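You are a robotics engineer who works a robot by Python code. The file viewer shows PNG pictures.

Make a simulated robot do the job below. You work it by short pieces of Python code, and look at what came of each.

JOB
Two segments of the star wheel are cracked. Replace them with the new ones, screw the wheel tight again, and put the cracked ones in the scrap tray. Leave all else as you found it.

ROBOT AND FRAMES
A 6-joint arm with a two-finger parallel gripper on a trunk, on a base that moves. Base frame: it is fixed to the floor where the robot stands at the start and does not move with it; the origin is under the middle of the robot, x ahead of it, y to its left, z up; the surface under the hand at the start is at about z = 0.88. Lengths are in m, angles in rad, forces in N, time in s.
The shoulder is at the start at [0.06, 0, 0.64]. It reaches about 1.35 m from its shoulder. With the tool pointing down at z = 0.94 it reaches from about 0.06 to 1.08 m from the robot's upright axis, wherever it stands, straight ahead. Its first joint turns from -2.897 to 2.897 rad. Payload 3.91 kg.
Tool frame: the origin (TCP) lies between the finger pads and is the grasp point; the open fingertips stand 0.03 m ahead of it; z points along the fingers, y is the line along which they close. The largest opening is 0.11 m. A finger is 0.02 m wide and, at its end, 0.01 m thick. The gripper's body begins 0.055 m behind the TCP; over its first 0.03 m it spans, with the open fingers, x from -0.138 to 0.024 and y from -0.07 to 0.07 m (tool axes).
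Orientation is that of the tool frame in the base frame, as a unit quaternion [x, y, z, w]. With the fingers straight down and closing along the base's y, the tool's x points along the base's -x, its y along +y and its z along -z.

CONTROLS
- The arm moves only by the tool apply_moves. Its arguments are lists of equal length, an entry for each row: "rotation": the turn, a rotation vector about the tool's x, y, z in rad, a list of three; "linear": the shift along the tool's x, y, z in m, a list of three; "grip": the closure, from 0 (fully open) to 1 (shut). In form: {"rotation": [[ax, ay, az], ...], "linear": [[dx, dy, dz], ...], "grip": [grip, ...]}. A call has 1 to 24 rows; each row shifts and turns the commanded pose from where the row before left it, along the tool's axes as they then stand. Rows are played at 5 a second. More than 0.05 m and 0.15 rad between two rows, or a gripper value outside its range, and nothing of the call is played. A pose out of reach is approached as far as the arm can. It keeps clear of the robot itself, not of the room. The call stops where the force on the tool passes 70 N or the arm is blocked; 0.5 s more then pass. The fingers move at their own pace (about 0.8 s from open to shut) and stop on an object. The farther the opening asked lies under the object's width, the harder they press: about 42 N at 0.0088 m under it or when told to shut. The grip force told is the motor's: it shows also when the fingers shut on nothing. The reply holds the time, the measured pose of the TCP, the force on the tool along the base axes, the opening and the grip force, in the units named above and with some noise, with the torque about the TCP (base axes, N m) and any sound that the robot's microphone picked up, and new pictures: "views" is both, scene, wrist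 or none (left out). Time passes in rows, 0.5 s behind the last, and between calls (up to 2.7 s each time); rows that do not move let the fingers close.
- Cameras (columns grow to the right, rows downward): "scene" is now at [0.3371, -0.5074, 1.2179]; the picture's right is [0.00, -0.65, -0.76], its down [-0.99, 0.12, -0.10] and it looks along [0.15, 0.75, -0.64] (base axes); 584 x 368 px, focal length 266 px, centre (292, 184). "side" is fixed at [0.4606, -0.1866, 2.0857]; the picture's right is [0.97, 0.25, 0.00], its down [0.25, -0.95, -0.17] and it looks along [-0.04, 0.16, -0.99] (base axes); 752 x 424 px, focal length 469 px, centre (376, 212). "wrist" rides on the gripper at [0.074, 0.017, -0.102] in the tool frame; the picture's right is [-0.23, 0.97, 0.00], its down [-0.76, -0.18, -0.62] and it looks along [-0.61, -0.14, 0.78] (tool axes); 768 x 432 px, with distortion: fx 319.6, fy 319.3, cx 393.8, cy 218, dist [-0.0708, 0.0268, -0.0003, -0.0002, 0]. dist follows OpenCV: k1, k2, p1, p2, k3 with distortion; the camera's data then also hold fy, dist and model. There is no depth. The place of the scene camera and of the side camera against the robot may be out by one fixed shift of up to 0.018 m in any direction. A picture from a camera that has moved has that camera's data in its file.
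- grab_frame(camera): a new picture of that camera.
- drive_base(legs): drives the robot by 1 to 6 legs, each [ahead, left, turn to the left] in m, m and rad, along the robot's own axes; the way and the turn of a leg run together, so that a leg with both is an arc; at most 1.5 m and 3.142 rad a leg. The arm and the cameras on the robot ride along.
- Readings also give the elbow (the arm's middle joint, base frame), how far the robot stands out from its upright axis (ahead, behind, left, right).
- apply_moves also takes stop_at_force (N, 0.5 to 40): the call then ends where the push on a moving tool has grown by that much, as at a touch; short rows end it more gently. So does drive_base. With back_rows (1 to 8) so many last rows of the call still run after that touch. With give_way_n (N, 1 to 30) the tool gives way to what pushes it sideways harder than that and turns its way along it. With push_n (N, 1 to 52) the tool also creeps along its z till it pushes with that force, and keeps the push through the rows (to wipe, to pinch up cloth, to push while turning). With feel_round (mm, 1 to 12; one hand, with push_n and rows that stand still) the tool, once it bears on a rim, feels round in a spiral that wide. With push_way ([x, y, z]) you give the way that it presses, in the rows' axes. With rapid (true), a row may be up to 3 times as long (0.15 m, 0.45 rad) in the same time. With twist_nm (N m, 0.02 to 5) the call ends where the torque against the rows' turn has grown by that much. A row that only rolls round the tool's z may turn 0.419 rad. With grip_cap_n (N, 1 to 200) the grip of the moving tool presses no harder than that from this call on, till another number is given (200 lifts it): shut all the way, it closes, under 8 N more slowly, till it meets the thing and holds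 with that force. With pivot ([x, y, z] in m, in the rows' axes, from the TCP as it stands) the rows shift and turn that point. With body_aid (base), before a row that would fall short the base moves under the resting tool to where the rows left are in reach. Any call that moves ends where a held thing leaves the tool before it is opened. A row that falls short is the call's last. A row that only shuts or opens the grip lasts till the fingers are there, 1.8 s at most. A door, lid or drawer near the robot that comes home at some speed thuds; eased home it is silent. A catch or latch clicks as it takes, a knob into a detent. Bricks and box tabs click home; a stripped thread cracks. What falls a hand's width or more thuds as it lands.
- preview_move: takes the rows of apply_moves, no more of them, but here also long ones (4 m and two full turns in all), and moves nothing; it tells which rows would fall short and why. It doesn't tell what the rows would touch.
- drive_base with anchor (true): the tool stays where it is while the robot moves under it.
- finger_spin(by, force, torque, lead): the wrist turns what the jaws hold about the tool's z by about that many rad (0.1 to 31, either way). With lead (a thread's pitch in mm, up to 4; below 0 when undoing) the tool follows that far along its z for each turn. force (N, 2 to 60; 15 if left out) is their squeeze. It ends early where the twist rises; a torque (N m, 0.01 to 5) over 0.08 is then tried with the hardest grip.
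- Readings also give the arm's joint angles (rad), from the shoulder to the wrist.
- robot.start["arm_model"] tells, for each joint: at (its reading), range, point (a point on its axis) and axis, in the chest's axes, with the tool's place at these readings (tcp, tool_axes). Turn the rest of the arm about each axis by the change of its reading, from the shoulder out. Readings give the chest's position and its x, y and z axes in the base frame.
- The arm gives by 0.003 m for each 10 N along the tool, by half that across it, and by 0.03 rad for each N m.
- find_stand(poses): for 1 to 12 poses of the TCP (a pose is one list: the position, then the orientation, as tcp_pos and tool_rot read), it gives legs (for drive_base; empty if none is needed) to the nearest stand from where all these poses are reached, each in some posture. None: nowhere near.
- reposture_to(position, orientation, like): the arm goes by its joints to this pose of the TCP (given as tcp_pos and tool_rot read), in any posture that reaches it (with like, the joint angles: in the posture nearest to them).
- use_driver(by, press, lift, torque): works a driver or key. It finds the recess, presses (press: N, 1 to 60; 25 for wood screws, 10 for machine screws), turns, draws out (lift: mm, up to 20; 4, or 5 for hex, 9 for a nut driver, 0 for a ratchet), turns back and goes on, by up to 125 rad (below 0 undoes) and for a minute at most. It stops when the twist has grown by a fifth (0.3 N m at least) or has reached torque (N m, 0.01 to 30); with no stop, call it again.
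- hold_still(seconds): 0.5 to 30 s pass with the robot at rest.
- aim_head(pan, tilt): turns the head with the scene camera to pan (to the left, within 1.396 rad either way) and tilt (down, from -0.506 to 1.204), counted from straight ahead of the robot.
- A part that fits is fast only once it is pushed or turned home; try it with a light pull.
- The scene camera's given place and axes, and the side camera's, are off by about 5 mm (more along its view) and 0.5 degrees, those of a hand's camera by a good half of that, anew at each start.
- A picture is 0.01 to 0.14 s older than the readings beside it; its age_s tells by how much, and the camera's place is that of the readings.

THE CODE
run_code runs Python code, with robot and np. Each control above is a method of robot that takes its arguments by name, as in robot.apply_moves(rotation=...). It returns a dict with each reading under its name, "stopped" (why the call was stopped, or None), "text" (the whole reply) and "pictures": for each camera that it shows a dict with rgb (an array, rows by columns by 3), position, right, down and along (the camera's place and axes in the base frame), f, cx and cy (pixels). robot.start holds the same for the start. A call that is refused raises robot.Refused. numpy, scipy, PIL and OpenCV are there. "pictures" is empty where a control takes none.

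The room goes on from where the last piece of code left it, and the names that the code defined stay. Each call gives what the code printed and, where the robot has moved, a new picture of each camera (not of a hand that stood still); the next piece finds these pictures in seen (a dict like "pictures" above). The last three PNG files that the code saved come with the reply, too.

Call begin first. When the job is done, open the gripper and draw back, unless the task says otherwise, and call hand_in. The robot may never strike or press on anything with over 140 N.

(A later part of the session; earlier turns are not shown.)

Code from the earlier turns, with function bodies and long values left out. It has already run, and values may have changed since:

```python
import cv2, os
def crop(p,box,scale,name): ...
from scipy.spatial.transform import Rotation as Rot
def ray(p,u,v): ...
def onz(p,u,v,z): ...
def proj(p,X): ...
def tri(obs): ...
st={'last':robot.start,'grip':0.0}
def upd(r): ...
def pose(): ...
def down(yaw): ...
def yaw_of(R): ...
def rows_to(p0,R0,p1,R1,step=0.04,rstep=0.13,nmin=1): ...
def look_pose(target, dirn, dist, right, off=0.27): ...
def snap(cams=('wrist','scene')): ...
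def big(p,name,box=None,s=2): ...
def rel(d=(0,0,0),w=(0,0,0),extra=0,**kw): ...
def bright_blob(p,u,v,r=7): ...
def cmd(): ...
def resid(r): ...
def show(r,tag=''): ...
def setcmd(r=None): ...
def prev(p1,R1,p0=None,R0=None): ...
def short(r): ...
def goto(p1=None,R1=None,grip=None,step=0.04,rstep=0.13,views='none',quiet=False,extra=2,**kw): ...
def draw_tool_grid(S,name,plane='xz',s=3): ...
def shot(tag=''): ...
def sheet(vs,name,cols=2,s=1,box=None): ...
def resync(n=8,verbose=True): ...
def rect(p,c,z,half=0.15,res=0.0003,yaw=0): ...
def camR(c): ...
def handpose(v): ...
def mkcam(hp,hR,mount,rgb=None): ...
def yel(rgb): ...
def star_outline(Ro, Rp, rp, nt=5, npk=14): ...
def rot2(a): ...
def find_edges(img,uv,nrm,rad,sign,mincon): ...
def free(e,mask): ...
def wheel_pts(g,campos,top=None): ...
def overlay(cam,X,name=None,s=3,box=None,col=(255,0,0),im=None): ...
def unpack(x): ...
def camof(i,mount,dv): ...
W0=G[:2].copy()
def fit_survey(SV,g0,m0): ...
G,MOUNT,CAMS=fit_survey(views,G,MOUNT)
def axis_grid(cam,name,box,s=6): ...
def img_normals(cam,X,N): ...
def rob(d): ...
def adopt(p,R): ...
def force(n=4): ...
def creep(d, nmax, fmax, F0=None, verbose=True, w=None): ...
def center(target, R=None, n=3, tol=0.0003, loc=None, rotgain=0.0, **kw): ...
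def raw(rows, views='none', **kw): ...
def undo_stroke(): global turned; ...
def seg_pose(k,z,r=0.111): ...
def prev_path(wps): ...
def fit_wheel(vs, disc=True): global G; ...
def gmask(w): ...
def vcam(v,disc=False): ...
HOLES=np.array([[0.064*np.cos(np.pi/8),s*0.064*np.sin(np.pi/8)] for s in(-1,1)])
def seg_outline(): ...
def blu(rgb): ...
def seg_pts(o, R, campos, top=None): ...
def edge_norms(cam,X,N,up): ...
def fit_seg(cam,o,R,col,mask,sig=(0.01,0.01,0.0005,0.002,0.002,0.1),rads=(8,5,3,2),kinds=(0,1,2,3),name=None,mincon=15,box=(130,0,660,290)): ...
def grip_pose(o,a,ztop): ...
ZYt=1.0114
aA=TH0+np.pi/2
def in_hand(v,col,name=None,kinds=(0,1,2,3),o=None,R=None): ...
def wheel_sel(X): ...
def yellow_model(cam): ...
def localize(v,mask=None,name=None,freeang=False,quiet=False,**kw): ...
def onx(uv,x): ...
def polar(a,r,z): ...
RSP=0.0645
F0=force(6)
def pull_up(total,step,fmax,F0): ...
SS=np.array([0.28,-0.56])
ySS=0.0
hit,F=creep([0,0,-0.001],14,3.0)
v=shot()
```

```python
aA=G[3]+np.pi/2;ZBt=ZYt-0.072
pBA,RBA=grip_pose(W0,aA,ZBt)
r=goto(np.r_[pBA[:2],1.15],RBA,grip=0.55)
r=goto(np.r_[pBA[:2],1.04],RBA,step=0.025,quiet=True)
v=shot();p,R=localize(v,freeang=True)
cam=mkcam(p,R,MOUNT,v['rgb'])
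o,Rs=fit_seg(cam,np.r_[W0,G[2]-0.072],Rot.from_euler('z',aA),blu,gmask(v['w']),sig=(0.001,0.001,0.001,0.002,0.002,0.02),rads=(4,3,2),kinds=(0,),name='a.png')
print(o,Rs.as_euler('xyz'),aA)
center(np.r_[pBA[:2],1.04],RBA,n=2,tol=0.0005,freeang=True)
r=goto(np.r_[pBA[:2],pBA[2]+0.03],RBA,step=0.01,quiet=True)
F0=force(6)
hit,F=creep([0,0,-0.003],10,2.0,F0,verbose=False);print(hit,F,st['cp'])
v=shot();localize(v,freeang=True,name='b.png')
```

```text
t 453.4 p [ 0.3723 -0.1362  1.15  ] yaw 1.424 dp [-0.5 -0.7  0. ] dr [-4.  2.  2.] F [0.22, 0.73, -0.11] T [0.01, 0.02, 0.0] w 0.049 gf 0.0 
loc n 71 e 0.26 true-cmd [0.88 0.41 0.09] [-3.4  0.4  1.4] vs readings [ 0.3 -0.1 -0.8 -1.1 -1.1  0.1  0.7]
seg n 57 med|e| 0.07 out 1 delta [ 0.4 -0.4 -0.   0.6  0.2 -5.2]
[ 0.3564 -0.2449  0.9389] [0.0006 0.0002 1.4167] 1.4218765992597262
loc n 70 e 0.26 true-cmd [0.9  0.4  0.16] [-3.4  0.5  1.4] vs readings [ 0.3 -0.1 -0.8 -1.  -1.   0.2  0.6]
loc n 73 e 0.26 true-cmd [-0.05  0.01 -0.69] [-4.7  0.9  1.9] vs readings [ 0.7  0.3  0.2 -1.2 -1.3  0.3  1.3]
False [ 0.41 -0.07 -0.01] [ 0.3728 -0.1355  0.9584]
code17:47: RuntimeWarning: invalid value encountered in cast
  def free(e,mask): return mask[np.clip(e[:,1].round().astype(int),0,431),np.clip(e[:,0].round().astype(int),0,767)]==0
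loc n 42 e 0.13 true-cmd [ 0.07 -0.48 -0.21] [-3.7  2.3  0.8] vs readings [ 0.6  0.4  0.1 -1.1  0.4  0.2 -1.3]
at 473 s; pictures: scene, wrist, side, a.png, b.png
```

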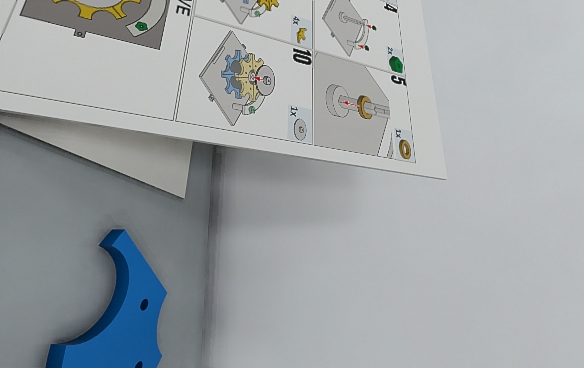

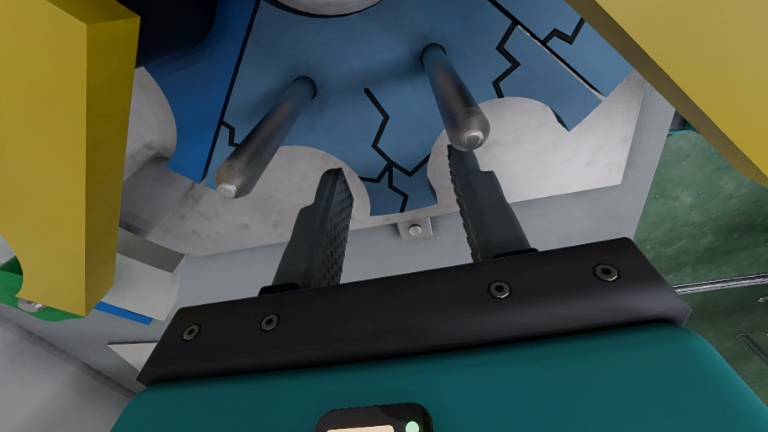

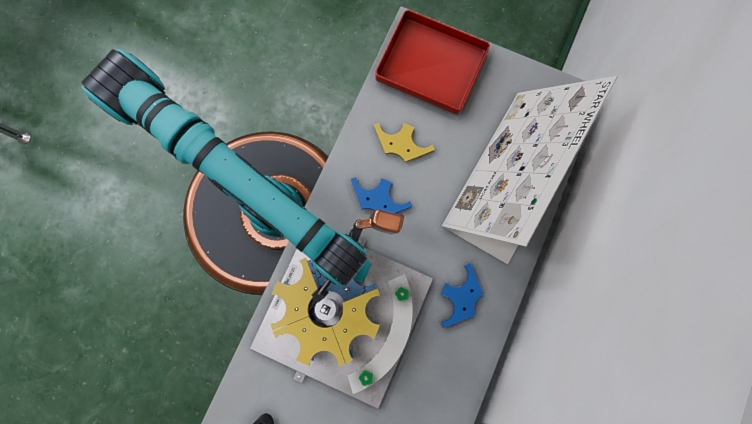

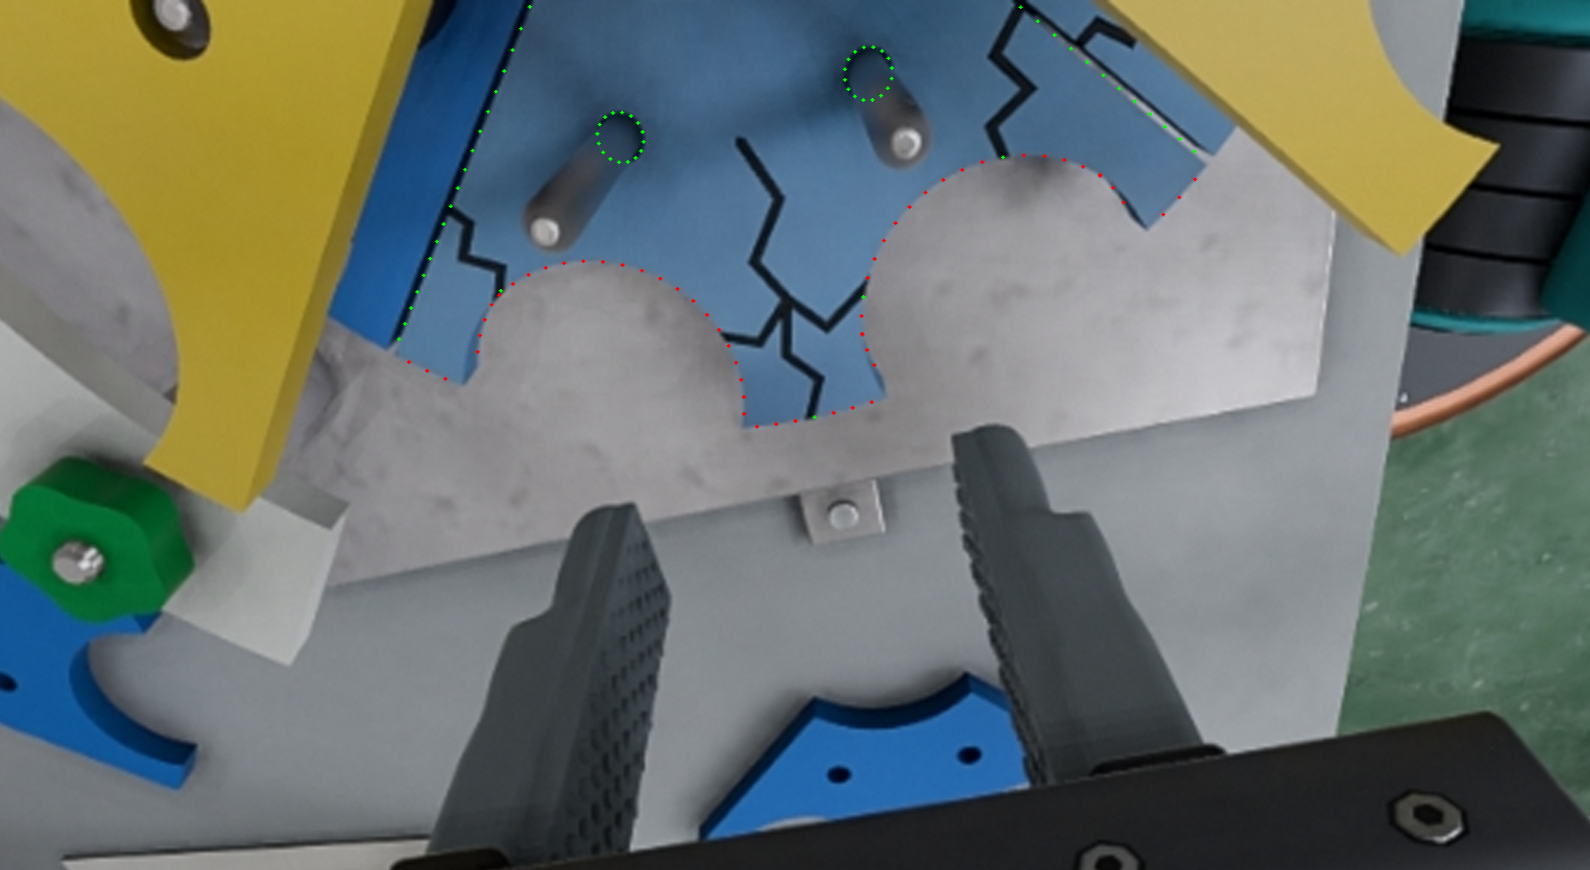

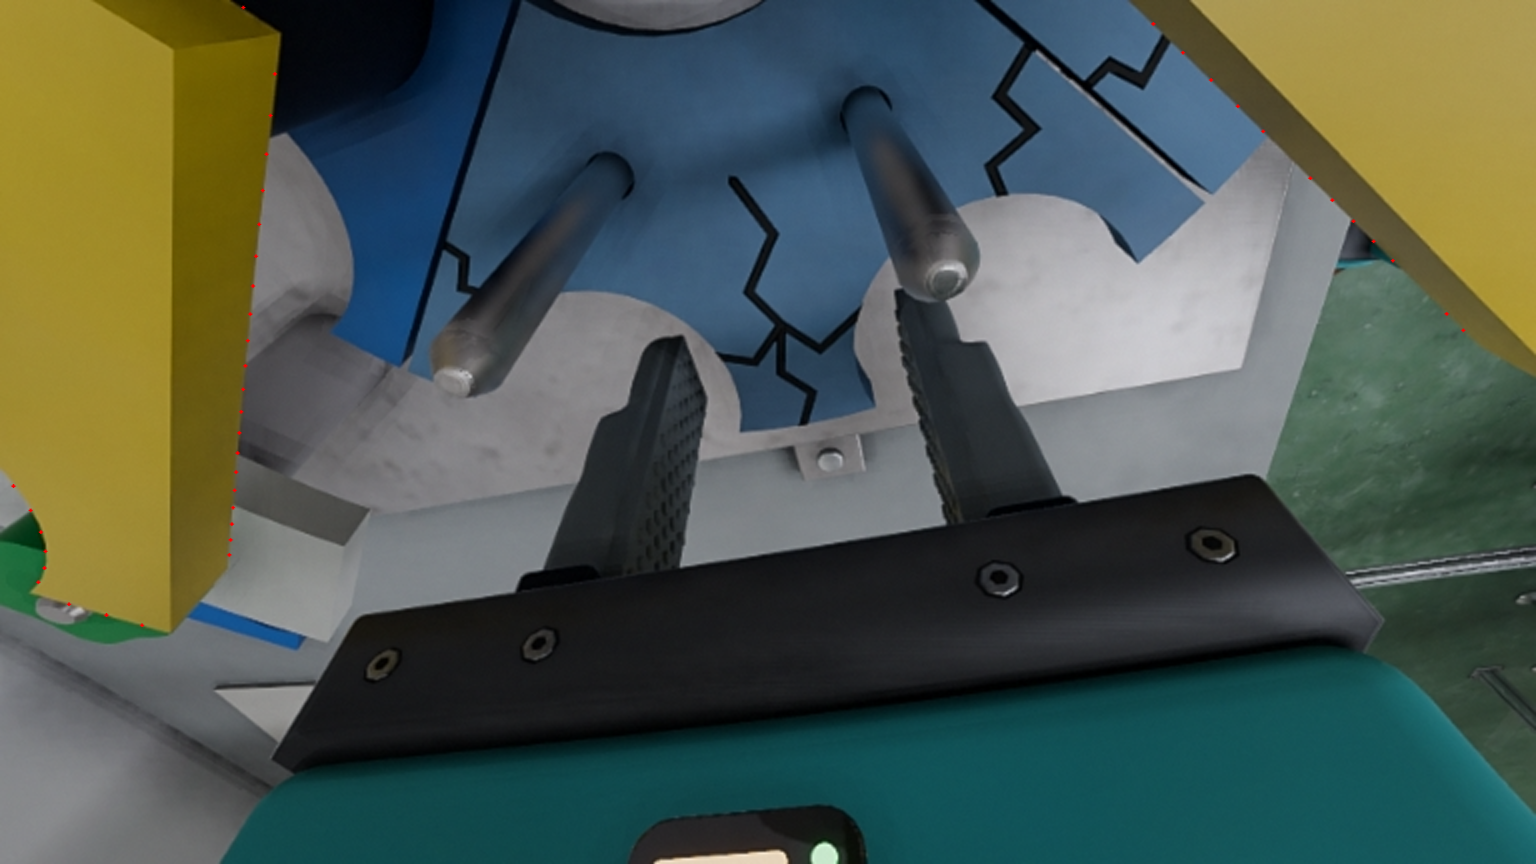

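```python
import warnings;warnings.filterwarnings('ignore')
r=goto(grip=0.67,extra=2,quiet=True)
r=goto(grip=1.0,extra=6);v=shot('BA gripped');BA_GRIP=v;localize(v,freeang=True);in_hand(v,blu,kinds=(0,))
ok=pull_up(0.006,0.002,5,F0) and pull_up(0.048,0.006,5,F0)
v=shot();p,R=localize(v,freeang=True);o,Rs=in_hand(v,blu,'a.png',kinds=(0,))
def seg_world(p,R,o,Rs,a):
    ow=p+R.apply(o);Rw=R*Rs;Rn=Rot.from_euler('z',a)
    hc=ow+Rw.apply([HOLES[0,0],0,0]);tgt=W0+HOLES[0,0]*np.array([np.cos(a),np.sin(a)])
    e=rot2(-a)@(hc[:2]-tgt);er=(Rn.inv()*Rw).as_rotvec()
    print('  holes off (radial,tang) mm',(e*1000).round(2),'top z %.4f'%hc[2],'rot mrad',(er*1000).round(1));return hc,tgt,Rw
seg_world(p,R,o,Rs,aA+v['dth'])
```

```text
t 475.4 p [ 0.3728 -0.1361  0.958 ] yaw 1.424 dp [-0.  -0.6 -0.4] dr [-4.  2.  2.] F [-0.02, 0.01, -0.1] T [0.02, -0.01, 0.0] w 0.0323 gf 41.7 
loc n 41 e 0.17 true-cmd [-0.1  -0.22 -0.06] [-3.6  3.9  0.7] vs readings [ 0.6  0.4  0.  -1.2  0.9  0.2 -1.5]
seg n 27 med|e| 0.06 out 1 delta [ 0.7 -0.1 -0.6  1.3 -2.3  0.6]
  in hand: holes [[0.0512, -0.0246, 0.0196], [0.0512, 0.0244, 0.0196]] rot mrad [ 1. -2.  1.]
   [0.3731, -0.1369, 0.9607] [-0.   0.4 -0.6] [0.05, -0.02, 0.01] 0.0323
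   [0.373, -0.1368, 0.9627] [ 0.2  0.3 -0.8] [0.04, -0.01, 0.0] 0.0323
   [0.3718, -0.1366, 0.9642] [ 0.2 -0.  -1. ] [0.06, 0.0, -0.02] 0.0323
   [0.3726, -0.1373, 0.9701] [ 0.3 -0.1 -0.8] [0.04, 0.01, -0.02] 0.0323
   [0.3728, -0.137, 0.9767] [ 0.1  0.2 -0.8] [0.0, -0.01, -0.01] 0.0323
   [0.3729, -0.1371, 0.9834] [-0.1 -0.2 -0.9] [0.02, -0.01, 0.02] 0.0323
   [0.3737, -0.1365, 0.9885] [ 0.   0.2 -0.6] [0.01, 0.01, 0.0] 0.0323
   [0.3728, -0.1378, 0.9948] [ 0.2  0.7 -0.7] [0.03, -0.01, 0.01] 0.0323
   [0.3729, -0.1372, 0.9998] [ 0.1  0.1 -1. ] [0.03, 0.03, -0.01] 0.0323
   [0.3737, -0.1362, 1.0065] [-0.1  0.  -0.6] [0.02, 0.02, 0.0] 0.0323
   [0.3722, -0.1372, 1.0129] [ 0.2  0.  -0.6] [0.02, 0.03, 0.0] 0.0323
loc n 70 e 0.26 true-cmd [-0.24 -0.4  -0.49] [-2.9  3.4  2.5] vs readings [ 0.3  0.7 -0.4 -0.1  0.3  0.1 -0. ]
seg n 39 med|e| 0.05 out 0 delta [ 0.6 -0.1 -0.5  0.5 -2.  -0.1]
  in hand: holes [[0.0512, -0.0246, 0.0196], [0.0512, 0.0244, 0.0195]] rot mrad [ 0. -2. -0.]
  holes off (radial,tang) mm [0.13 0.04] top z 0.9925 rot mrad [3.4 1.4 2.5]
at 490 s; pictures: scene, wrist, side, a.png
```

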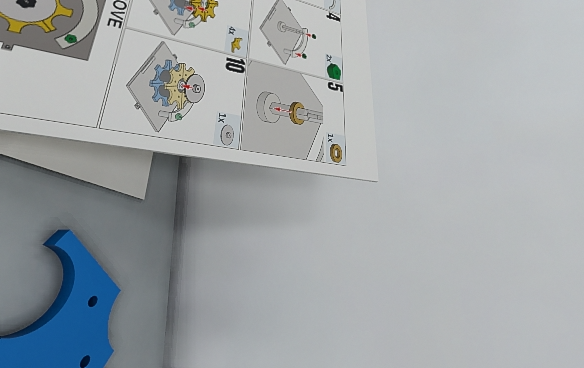

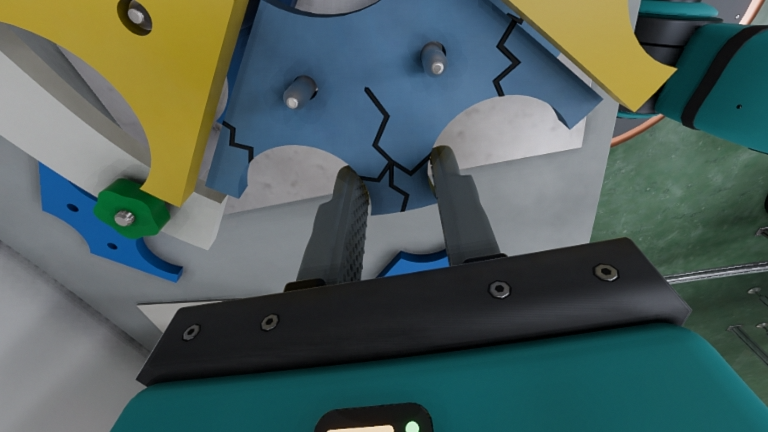

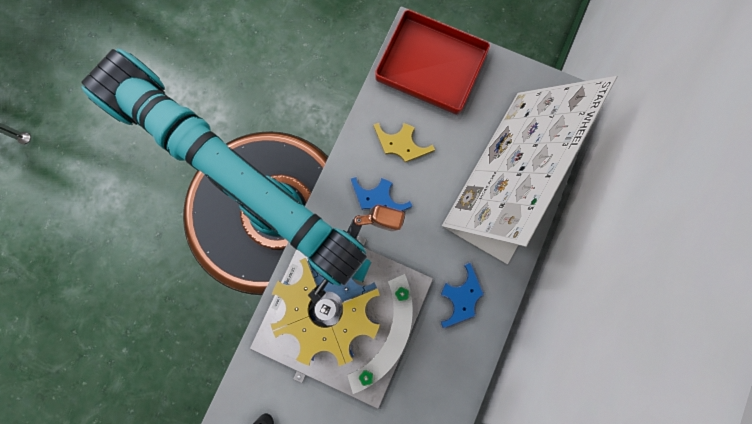

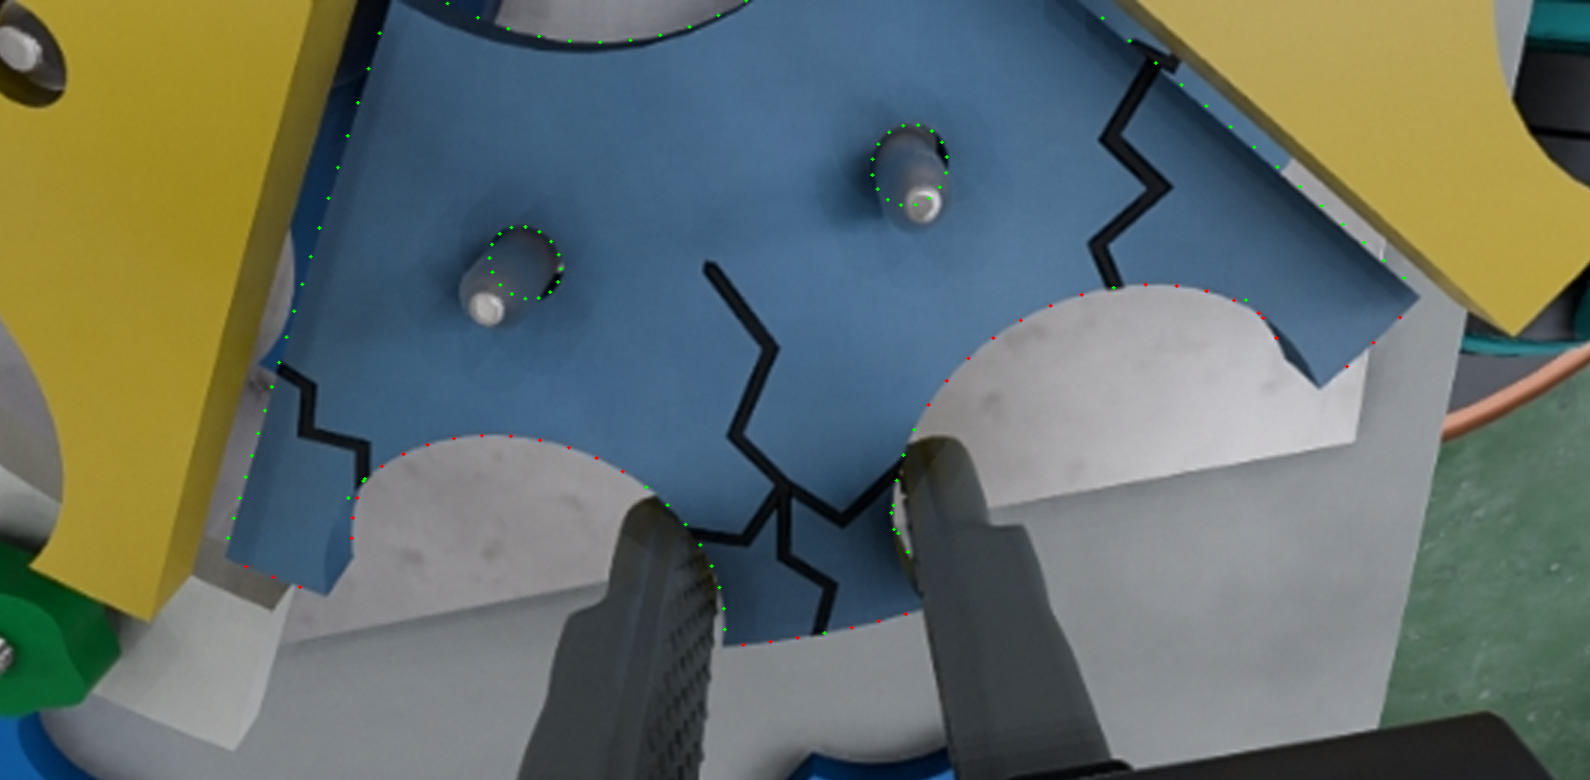

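```python
ok=pull_up(0.012,0.002,2.5,F0)
v=shot();p,R=localize(v,freeang=True,name='a.png')
if ok:
    ok=pull_up(0.006,0.002,2.5,F0)
    v=shot();p,R=localize(v,freeang=True,name='b.png')
```

```text
[0.3728, -0.1364, 1.0144] [ 0.1 -0.  -1. ] [0.06, -0.04, 0.02] 0.0323
   [0.3733, -0.1365, 1.0165] [ 0.3  0.  -0.8] [0.0, -0.03, 0.01] 0.0323
   [0.373, -0.1364, 1.0192] [ 0.3 -0.2 -0.7] [0.07, -0.01, -0.05] 0.0323
   [0.3742, -0.1358, 1.0212] [ 0.2  0.1 -0.8] [0.03, 0.02, 0.01] 0.0323
   [0.3742, -0.1364, 1.0228] [ 0.1 -0.  -1. ] [0.05, 0.01, -0.02] 0.0323
   [0.3728, -0.1376, 1.0246] [ 0.3 -0.2 -0.8] [0.07, 0.0, 0.03] 0.0323
loc n 70 e 0.16 true-cmd [-0.19  0.17  0.53] [-3.5  2.6  0.4] vs readings [ 0.4  1.5 -0.2 -0.9 -0.6  0.1  2.7]
   [0.3727, -0.1362, 1.0275] [ 0.  -0.1 -0.8] [0.06, 0.01, -0.01] 0.0323
   [0.3727, -0.1377, 1.0285] [ 0.1 -0.2 -0.6] [0.01, 0.0, 0.01] 0.0323
   [0.3718, -0.1374, 1.0309] [-0.1  0.  -0.9] [0.04, 0.0, -0.03] 0.0323
loc n 53 e 0.19 true-cmd [ 0.21 -0.93 -0.41] [-3.5  3.3  0.5] vs readings [ 0.6  0.4 -0.6 -1.2 -0.6  0.2 -0.7]
at 501 s; pictures: scene, wrist, side, a.png, b.png
```

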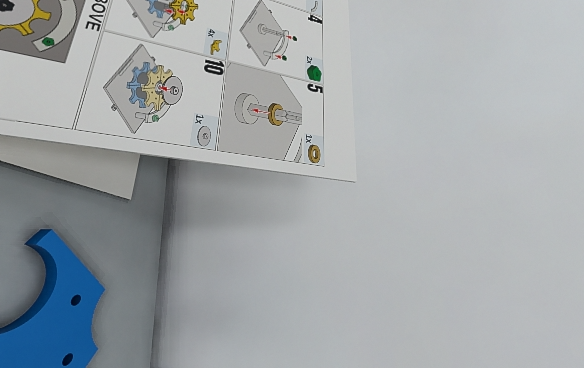

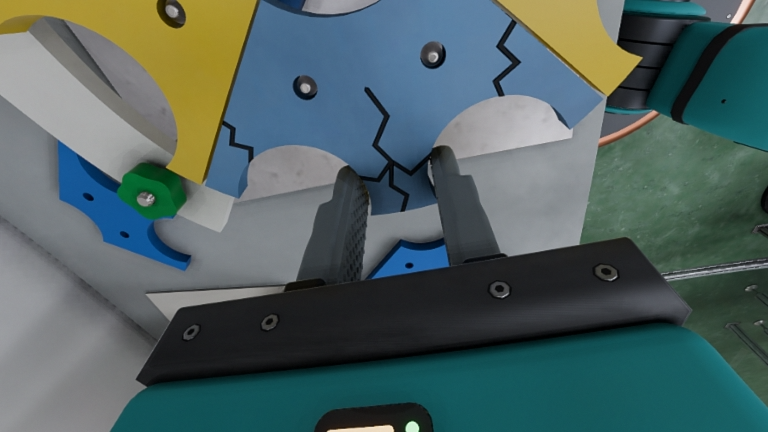

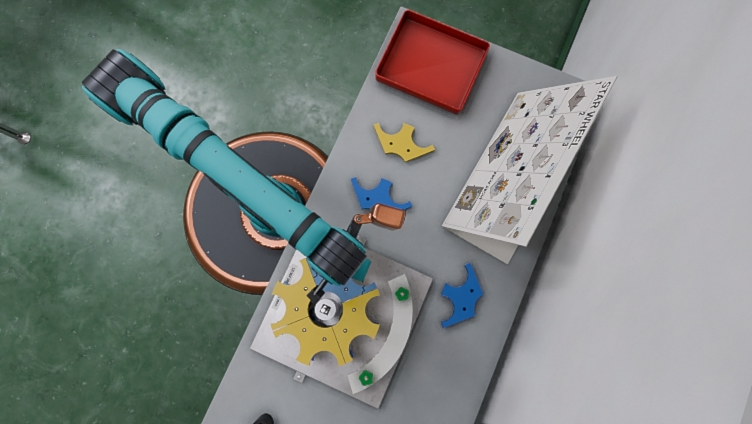

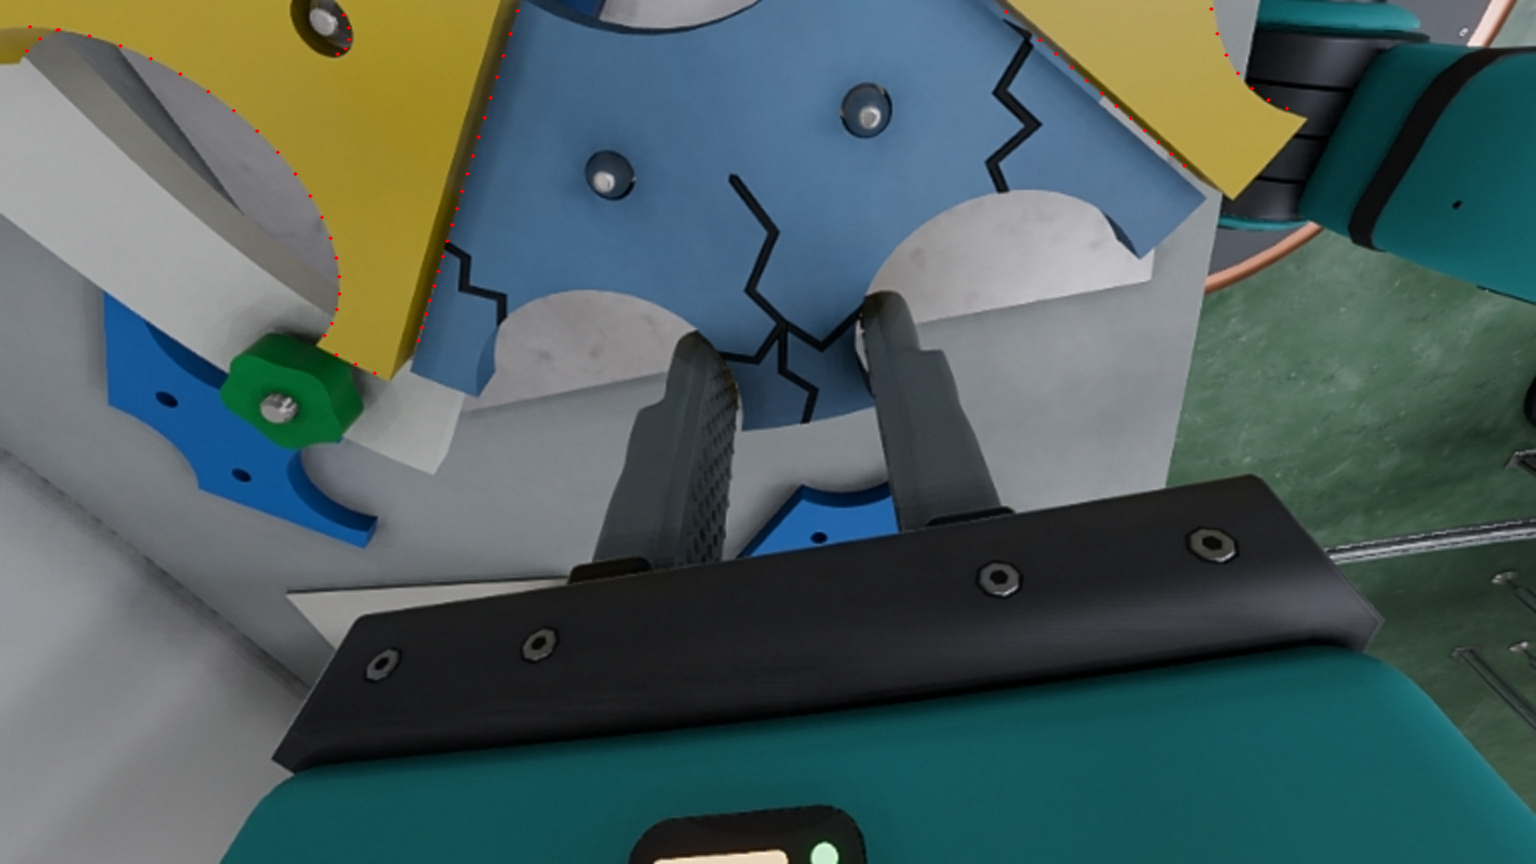

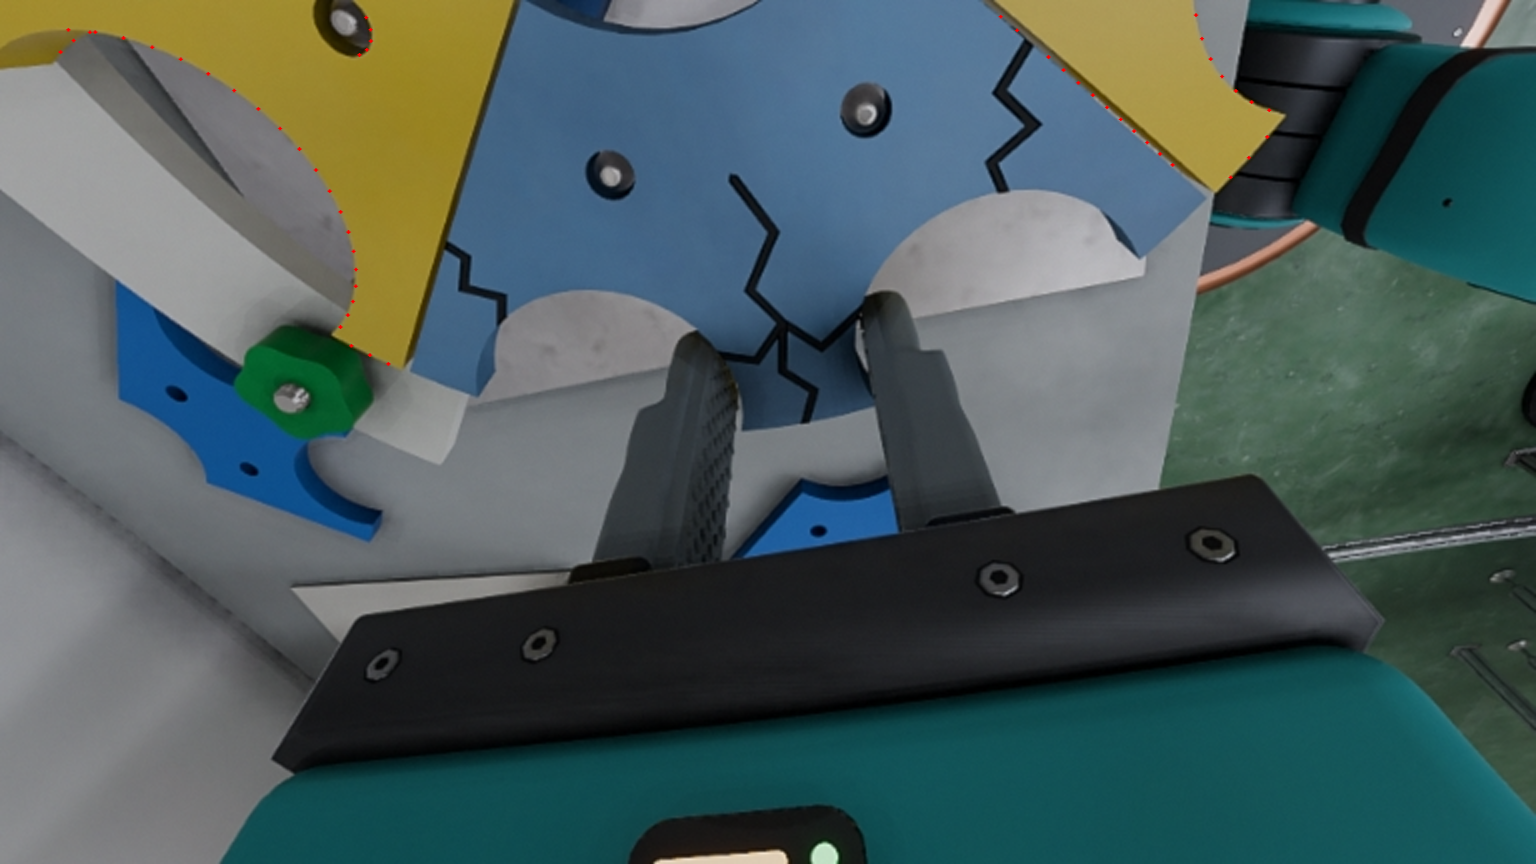

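```python
ok=pull_up(0.016,0.004,2.5,F0)
r=goto(np.r_[pBA[:2],1.10],step=0.015,quiet=True)
S0=robot.start['pictures']['side'];C0=robot.start['pictures']['scene']
print([onz(S0,*uv,0.92).round(3) for uv in[(406,9),(490,42),(460,111),(376,75)]])
print(tri([(S0,376,75),(C0,169,224)]),tri([(S0,460,111),(C0,186,157)]))
r=goto([0.44,0.33,1.10],down(aA),step=0.03)
v=shot();big(v,'a.png',s=2)
crop(S0,(360,0,510,130),6,'b.png')
```

```text
[0.3731, -0.1364, 1.0352] [-0.  -0.1 -0.8] [0.04, 0.02, 0.01] 0.0323
   [0.3735, -0.1367, 1.039] [ 0.  -0.2 -0.8] [0.04, 0.01, -0.02] 0.0323
   [0.372, -0.1375, 1.0444] [ 0.2 -0.1 -0.9] [0.0, -0.03, -0.01] 0.0323
   [0.3733, -0.1369, 1.0464] [-0.1 -0.2 -1.3] [0.05, 0.01, 0.0] 0.0323
[array([0.349, 0.571, 0.92 ]), array([0.591, 0.533, 0.92 ]), array([0.556, 0.322, 0.92 ]), array([0.318, 0.364, 0.92 ])]
(array([0.3328, 0.3358, 0.9788]), [0.0075, 0.0075]) (array([0.5494, 0.3109, 0.9483]), [0.0046, 0.0046])
 t 511.8 p [0.4389 0.3306 1.099 ] yaw 1.424 dp [-1.1  0.6 -1. ] dr [-4.  5.  2.] F [-0.28, 0.55, -0.53] T [0.08, -0.01, -0.02] w 0.0323 gf 42.3
at 512 s; pictures: scene, wrist, side, a.png, b.png
```

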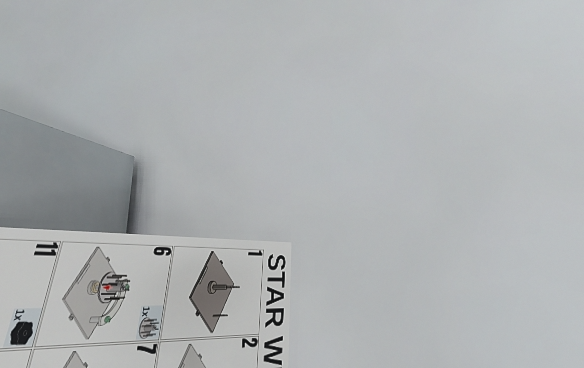

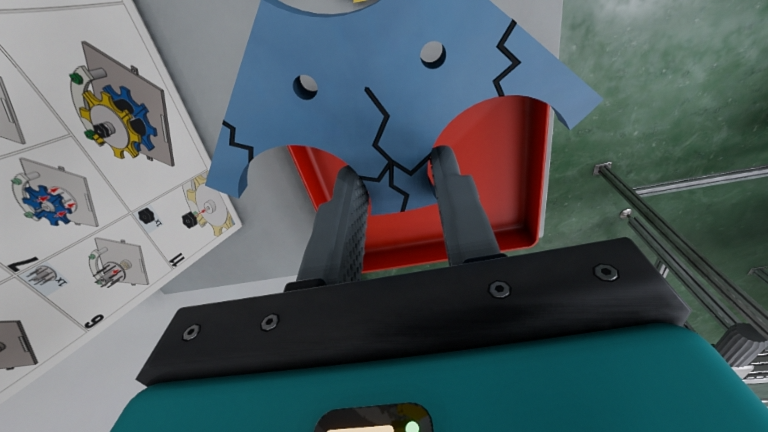

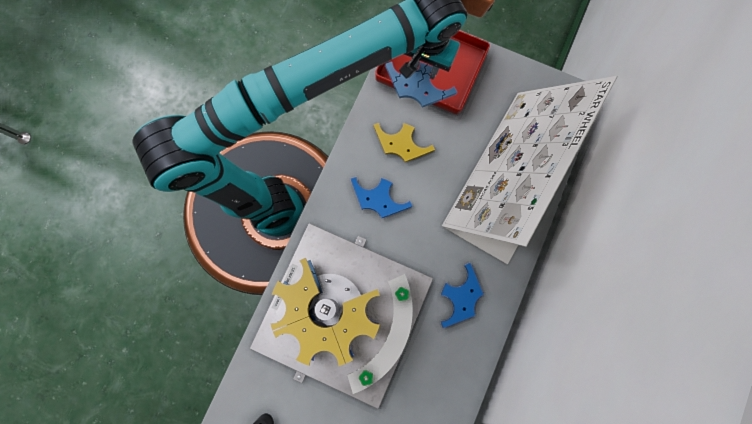

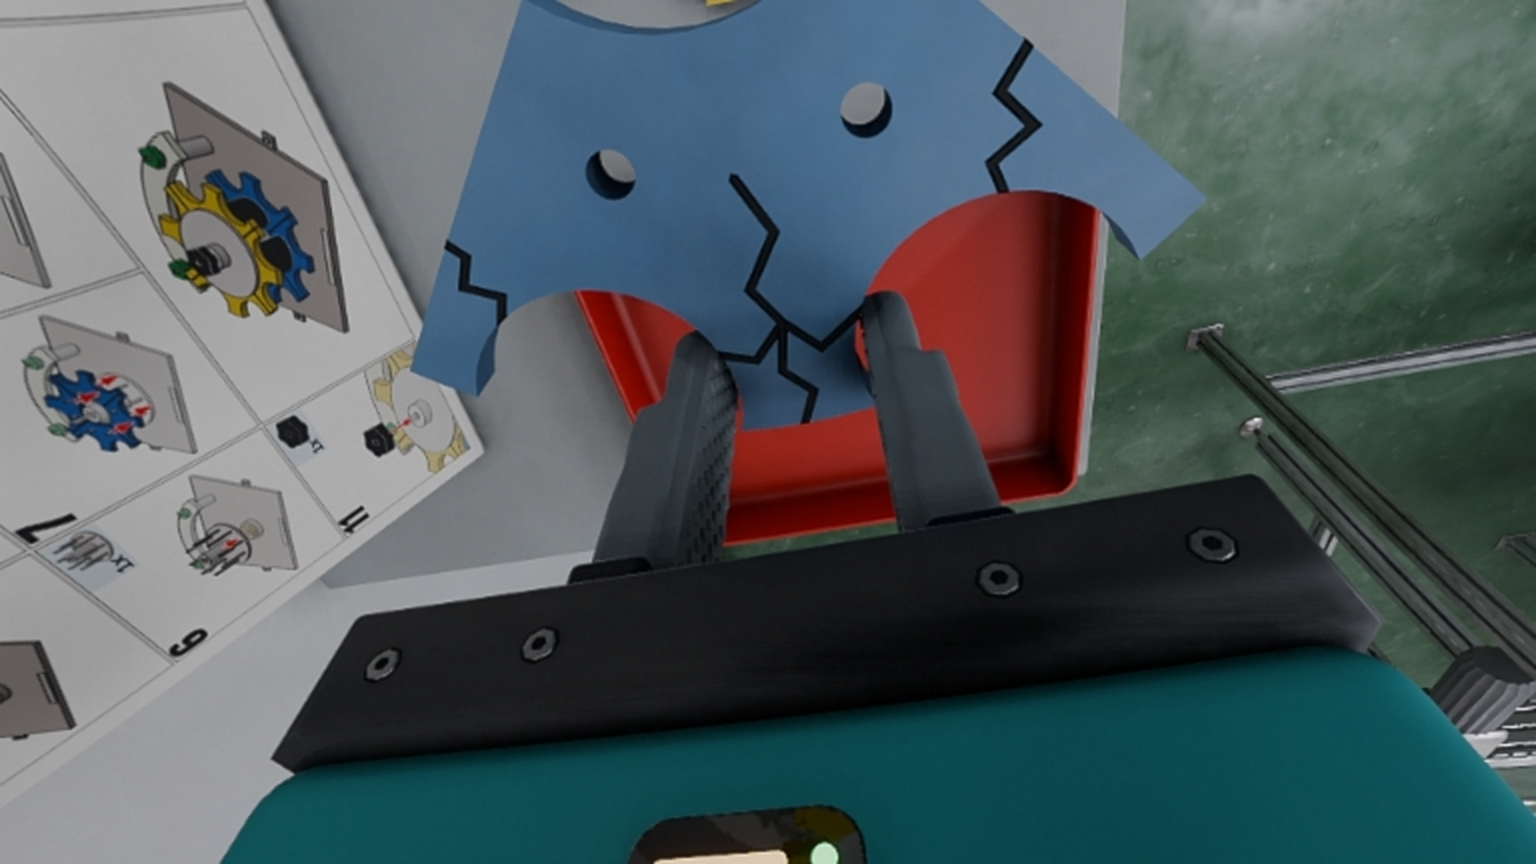

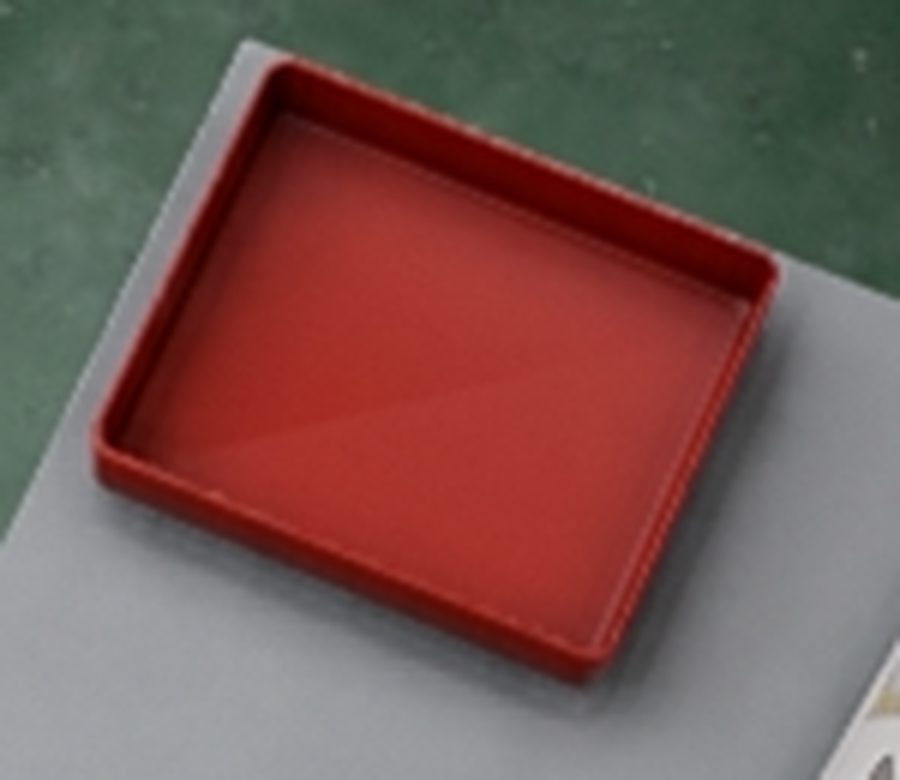

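```python
vt0=v
yT=np.pi-0.155
print(prev_path([([0.52,0.44,1.12],down(2.2)),([0.52,0.44,1.12],down(yT)),([0.36,0.465,0.92],down(yT))]))
r=goto([0.45,0.42,1.12],down(2.2),step=0.03,quiet=True)
r=goto([0.56,0.44,1.12],down(yT),step=0.03)
vt1=shot()
def wcam(v): return mkcam(*handpose(v),MOUNT,v['rgb'])
ims=[]
cT=np.array([0.45,0.452])
for vv in(vt0,vt1):
    for z in(0.883,0.92):
        im=rect(wcam(vv),cT,z,0.16,0.0005,-0.155).copy()
        for k in range(-3,4):
            q=320+k*100;cv2.line(im,(q,0),(q,639),(255,255,255),1);cv2.line(im,(0,q),(639,q),(255,255,255),1)
        ims.append(im)
sheet(ims,'a.png',2)
```

```text
(5, 'every row is in reach')
 t 516.0 p [0.5579 0.4386 1.1197] yaw 2.987 dp [-2.1 -1.4 -0.3] dr [-8. -1.  1.] F [0.43, -0.37, -0.66] T [0.02, 0.03, 0.0] w 0.0323 gf 41.6
at 517 s; pictures: scene, wrist, side, a.png
```

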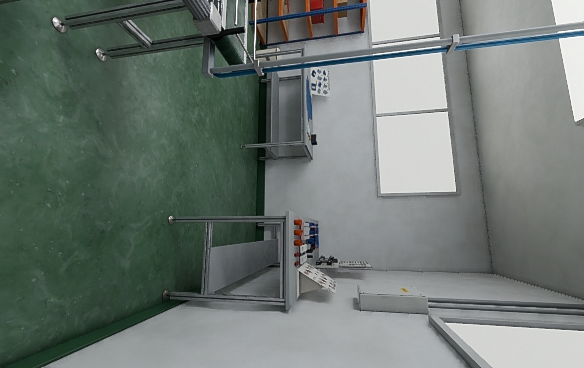

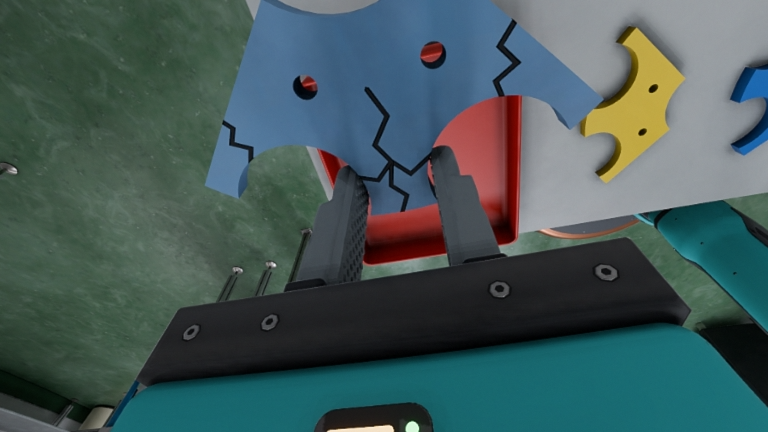

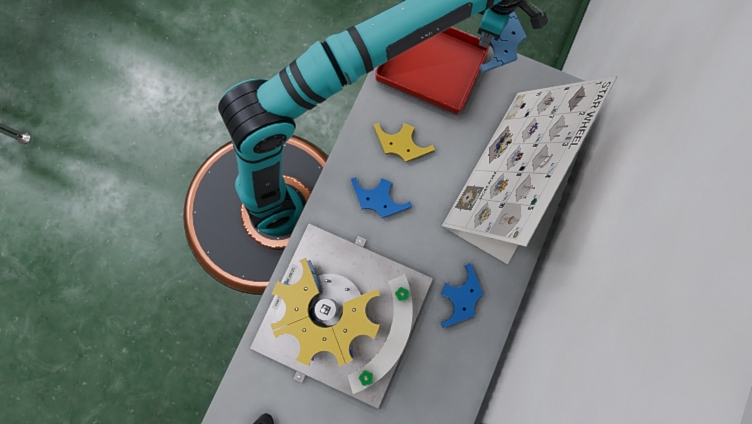

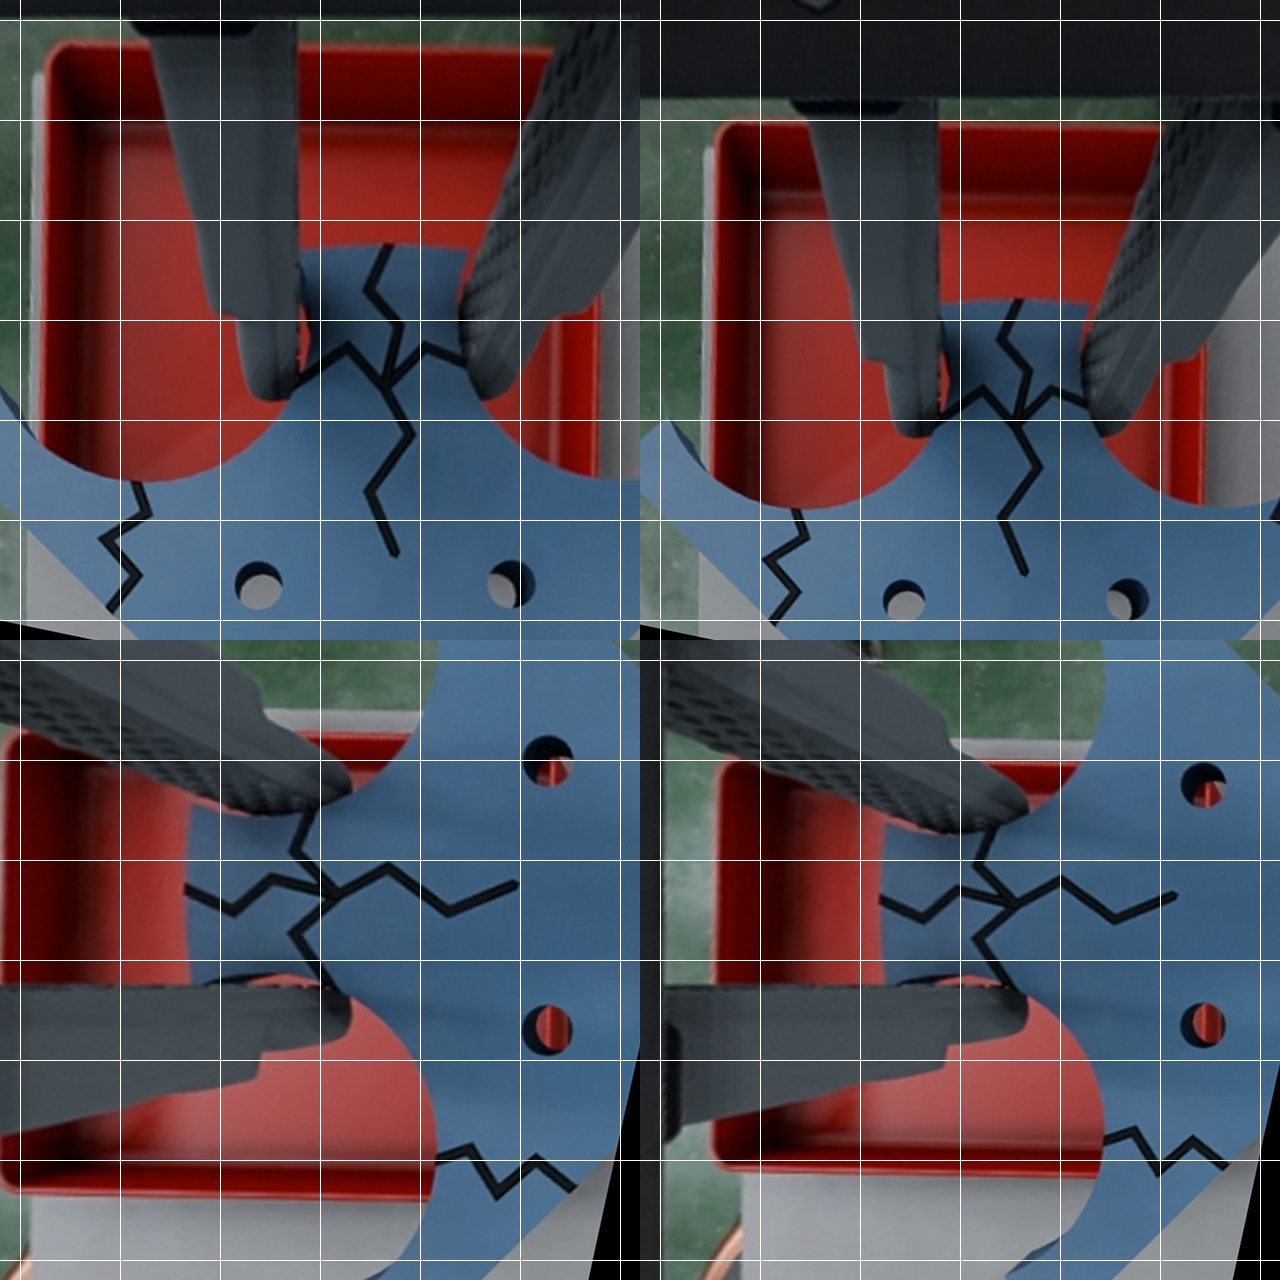

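```python
aT=-0.171;cT=cT+rot2(-0.155)@np.array([0,-0.0045]);yT=np.pi+aT
T1=cT+rot2(aT)@np.array([-0.089,0]);T2=cT+rot2(aT)@np.array([0.019,0])
r=goto([*T1,1.10],down(yT),step=0.03,quiet=True)
r=goto([*T1,0.962],step=0.025)
v=shot();big(v,'a.png',s=2)
F0=force(6)
hit,F=creep([0,0,-0.005],8,1.5,F0,verbose=False);print(hit,F,st['cp'])
if not hit: hit,F=creep([0,0,-0.001],14,1.5,F0)
```

```text
t 520.5 p [0.3599 0.461  0.961 ] yaw 2.969 dp [-1.7 -1.7 -1. ] dr [-6.  3. -1.] F [0.08, 0.33, -1.8] T [0.01, 0.03, -0.01] w 0.0323 gf 42.4 
False [ 0.33 -0.02  0.01] [0.3616 0.4627 0.922 ]
  z 0.9210 read [0.3608, 0.461, 0.9198] dF [ 0.3 -0.1  0.1] T [-0.01, 0.06, 0.03] w 0.0323
  z 0.9200 read [0.3604, 0.462, 0.9201] dF [ 0.1  0.2 -0.1] T [-0.01, 0.04, -0.01] w 0.0323
  z 0.9190 read [0.3594, 0.4623, 0.9184] dF [-0.3  0.1 -0.1] T [0.01, 0.07, 0.0] w 0.0323
  z 0.9180 read [0.3607, 0.4614, 0.9172] dF [0.2 0.  0.2] T [0.01, 0.02, -0.01] w 0.0323
  z 0.9170 read [0.3607, 0.4612, 0.9162] dF [-0.1 -0.2  0. ] T [0.03, 0.03, 0.0] w 0.0323
  z 0.9160 read [0.3599, 0.463, 0.9158] dF [-0.  -0.1  0. ] T [-0.01, 0.02, 0.01] w 0.0322
  z 0.9150 read [0.3611, 0.4621, 0.9155] dF [0.1 0.  0.9] T [-0.03, -0.05, -0.01] w 0.0322
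  z 0.9140 read [0.361, 0.4622, 0.9152] dF [ 0.4 -0.5  3.5] T [-0.01, -0.18, -0.04] w 0.0323
at 540 s; pictures: scene, wrist, side, a.png
```

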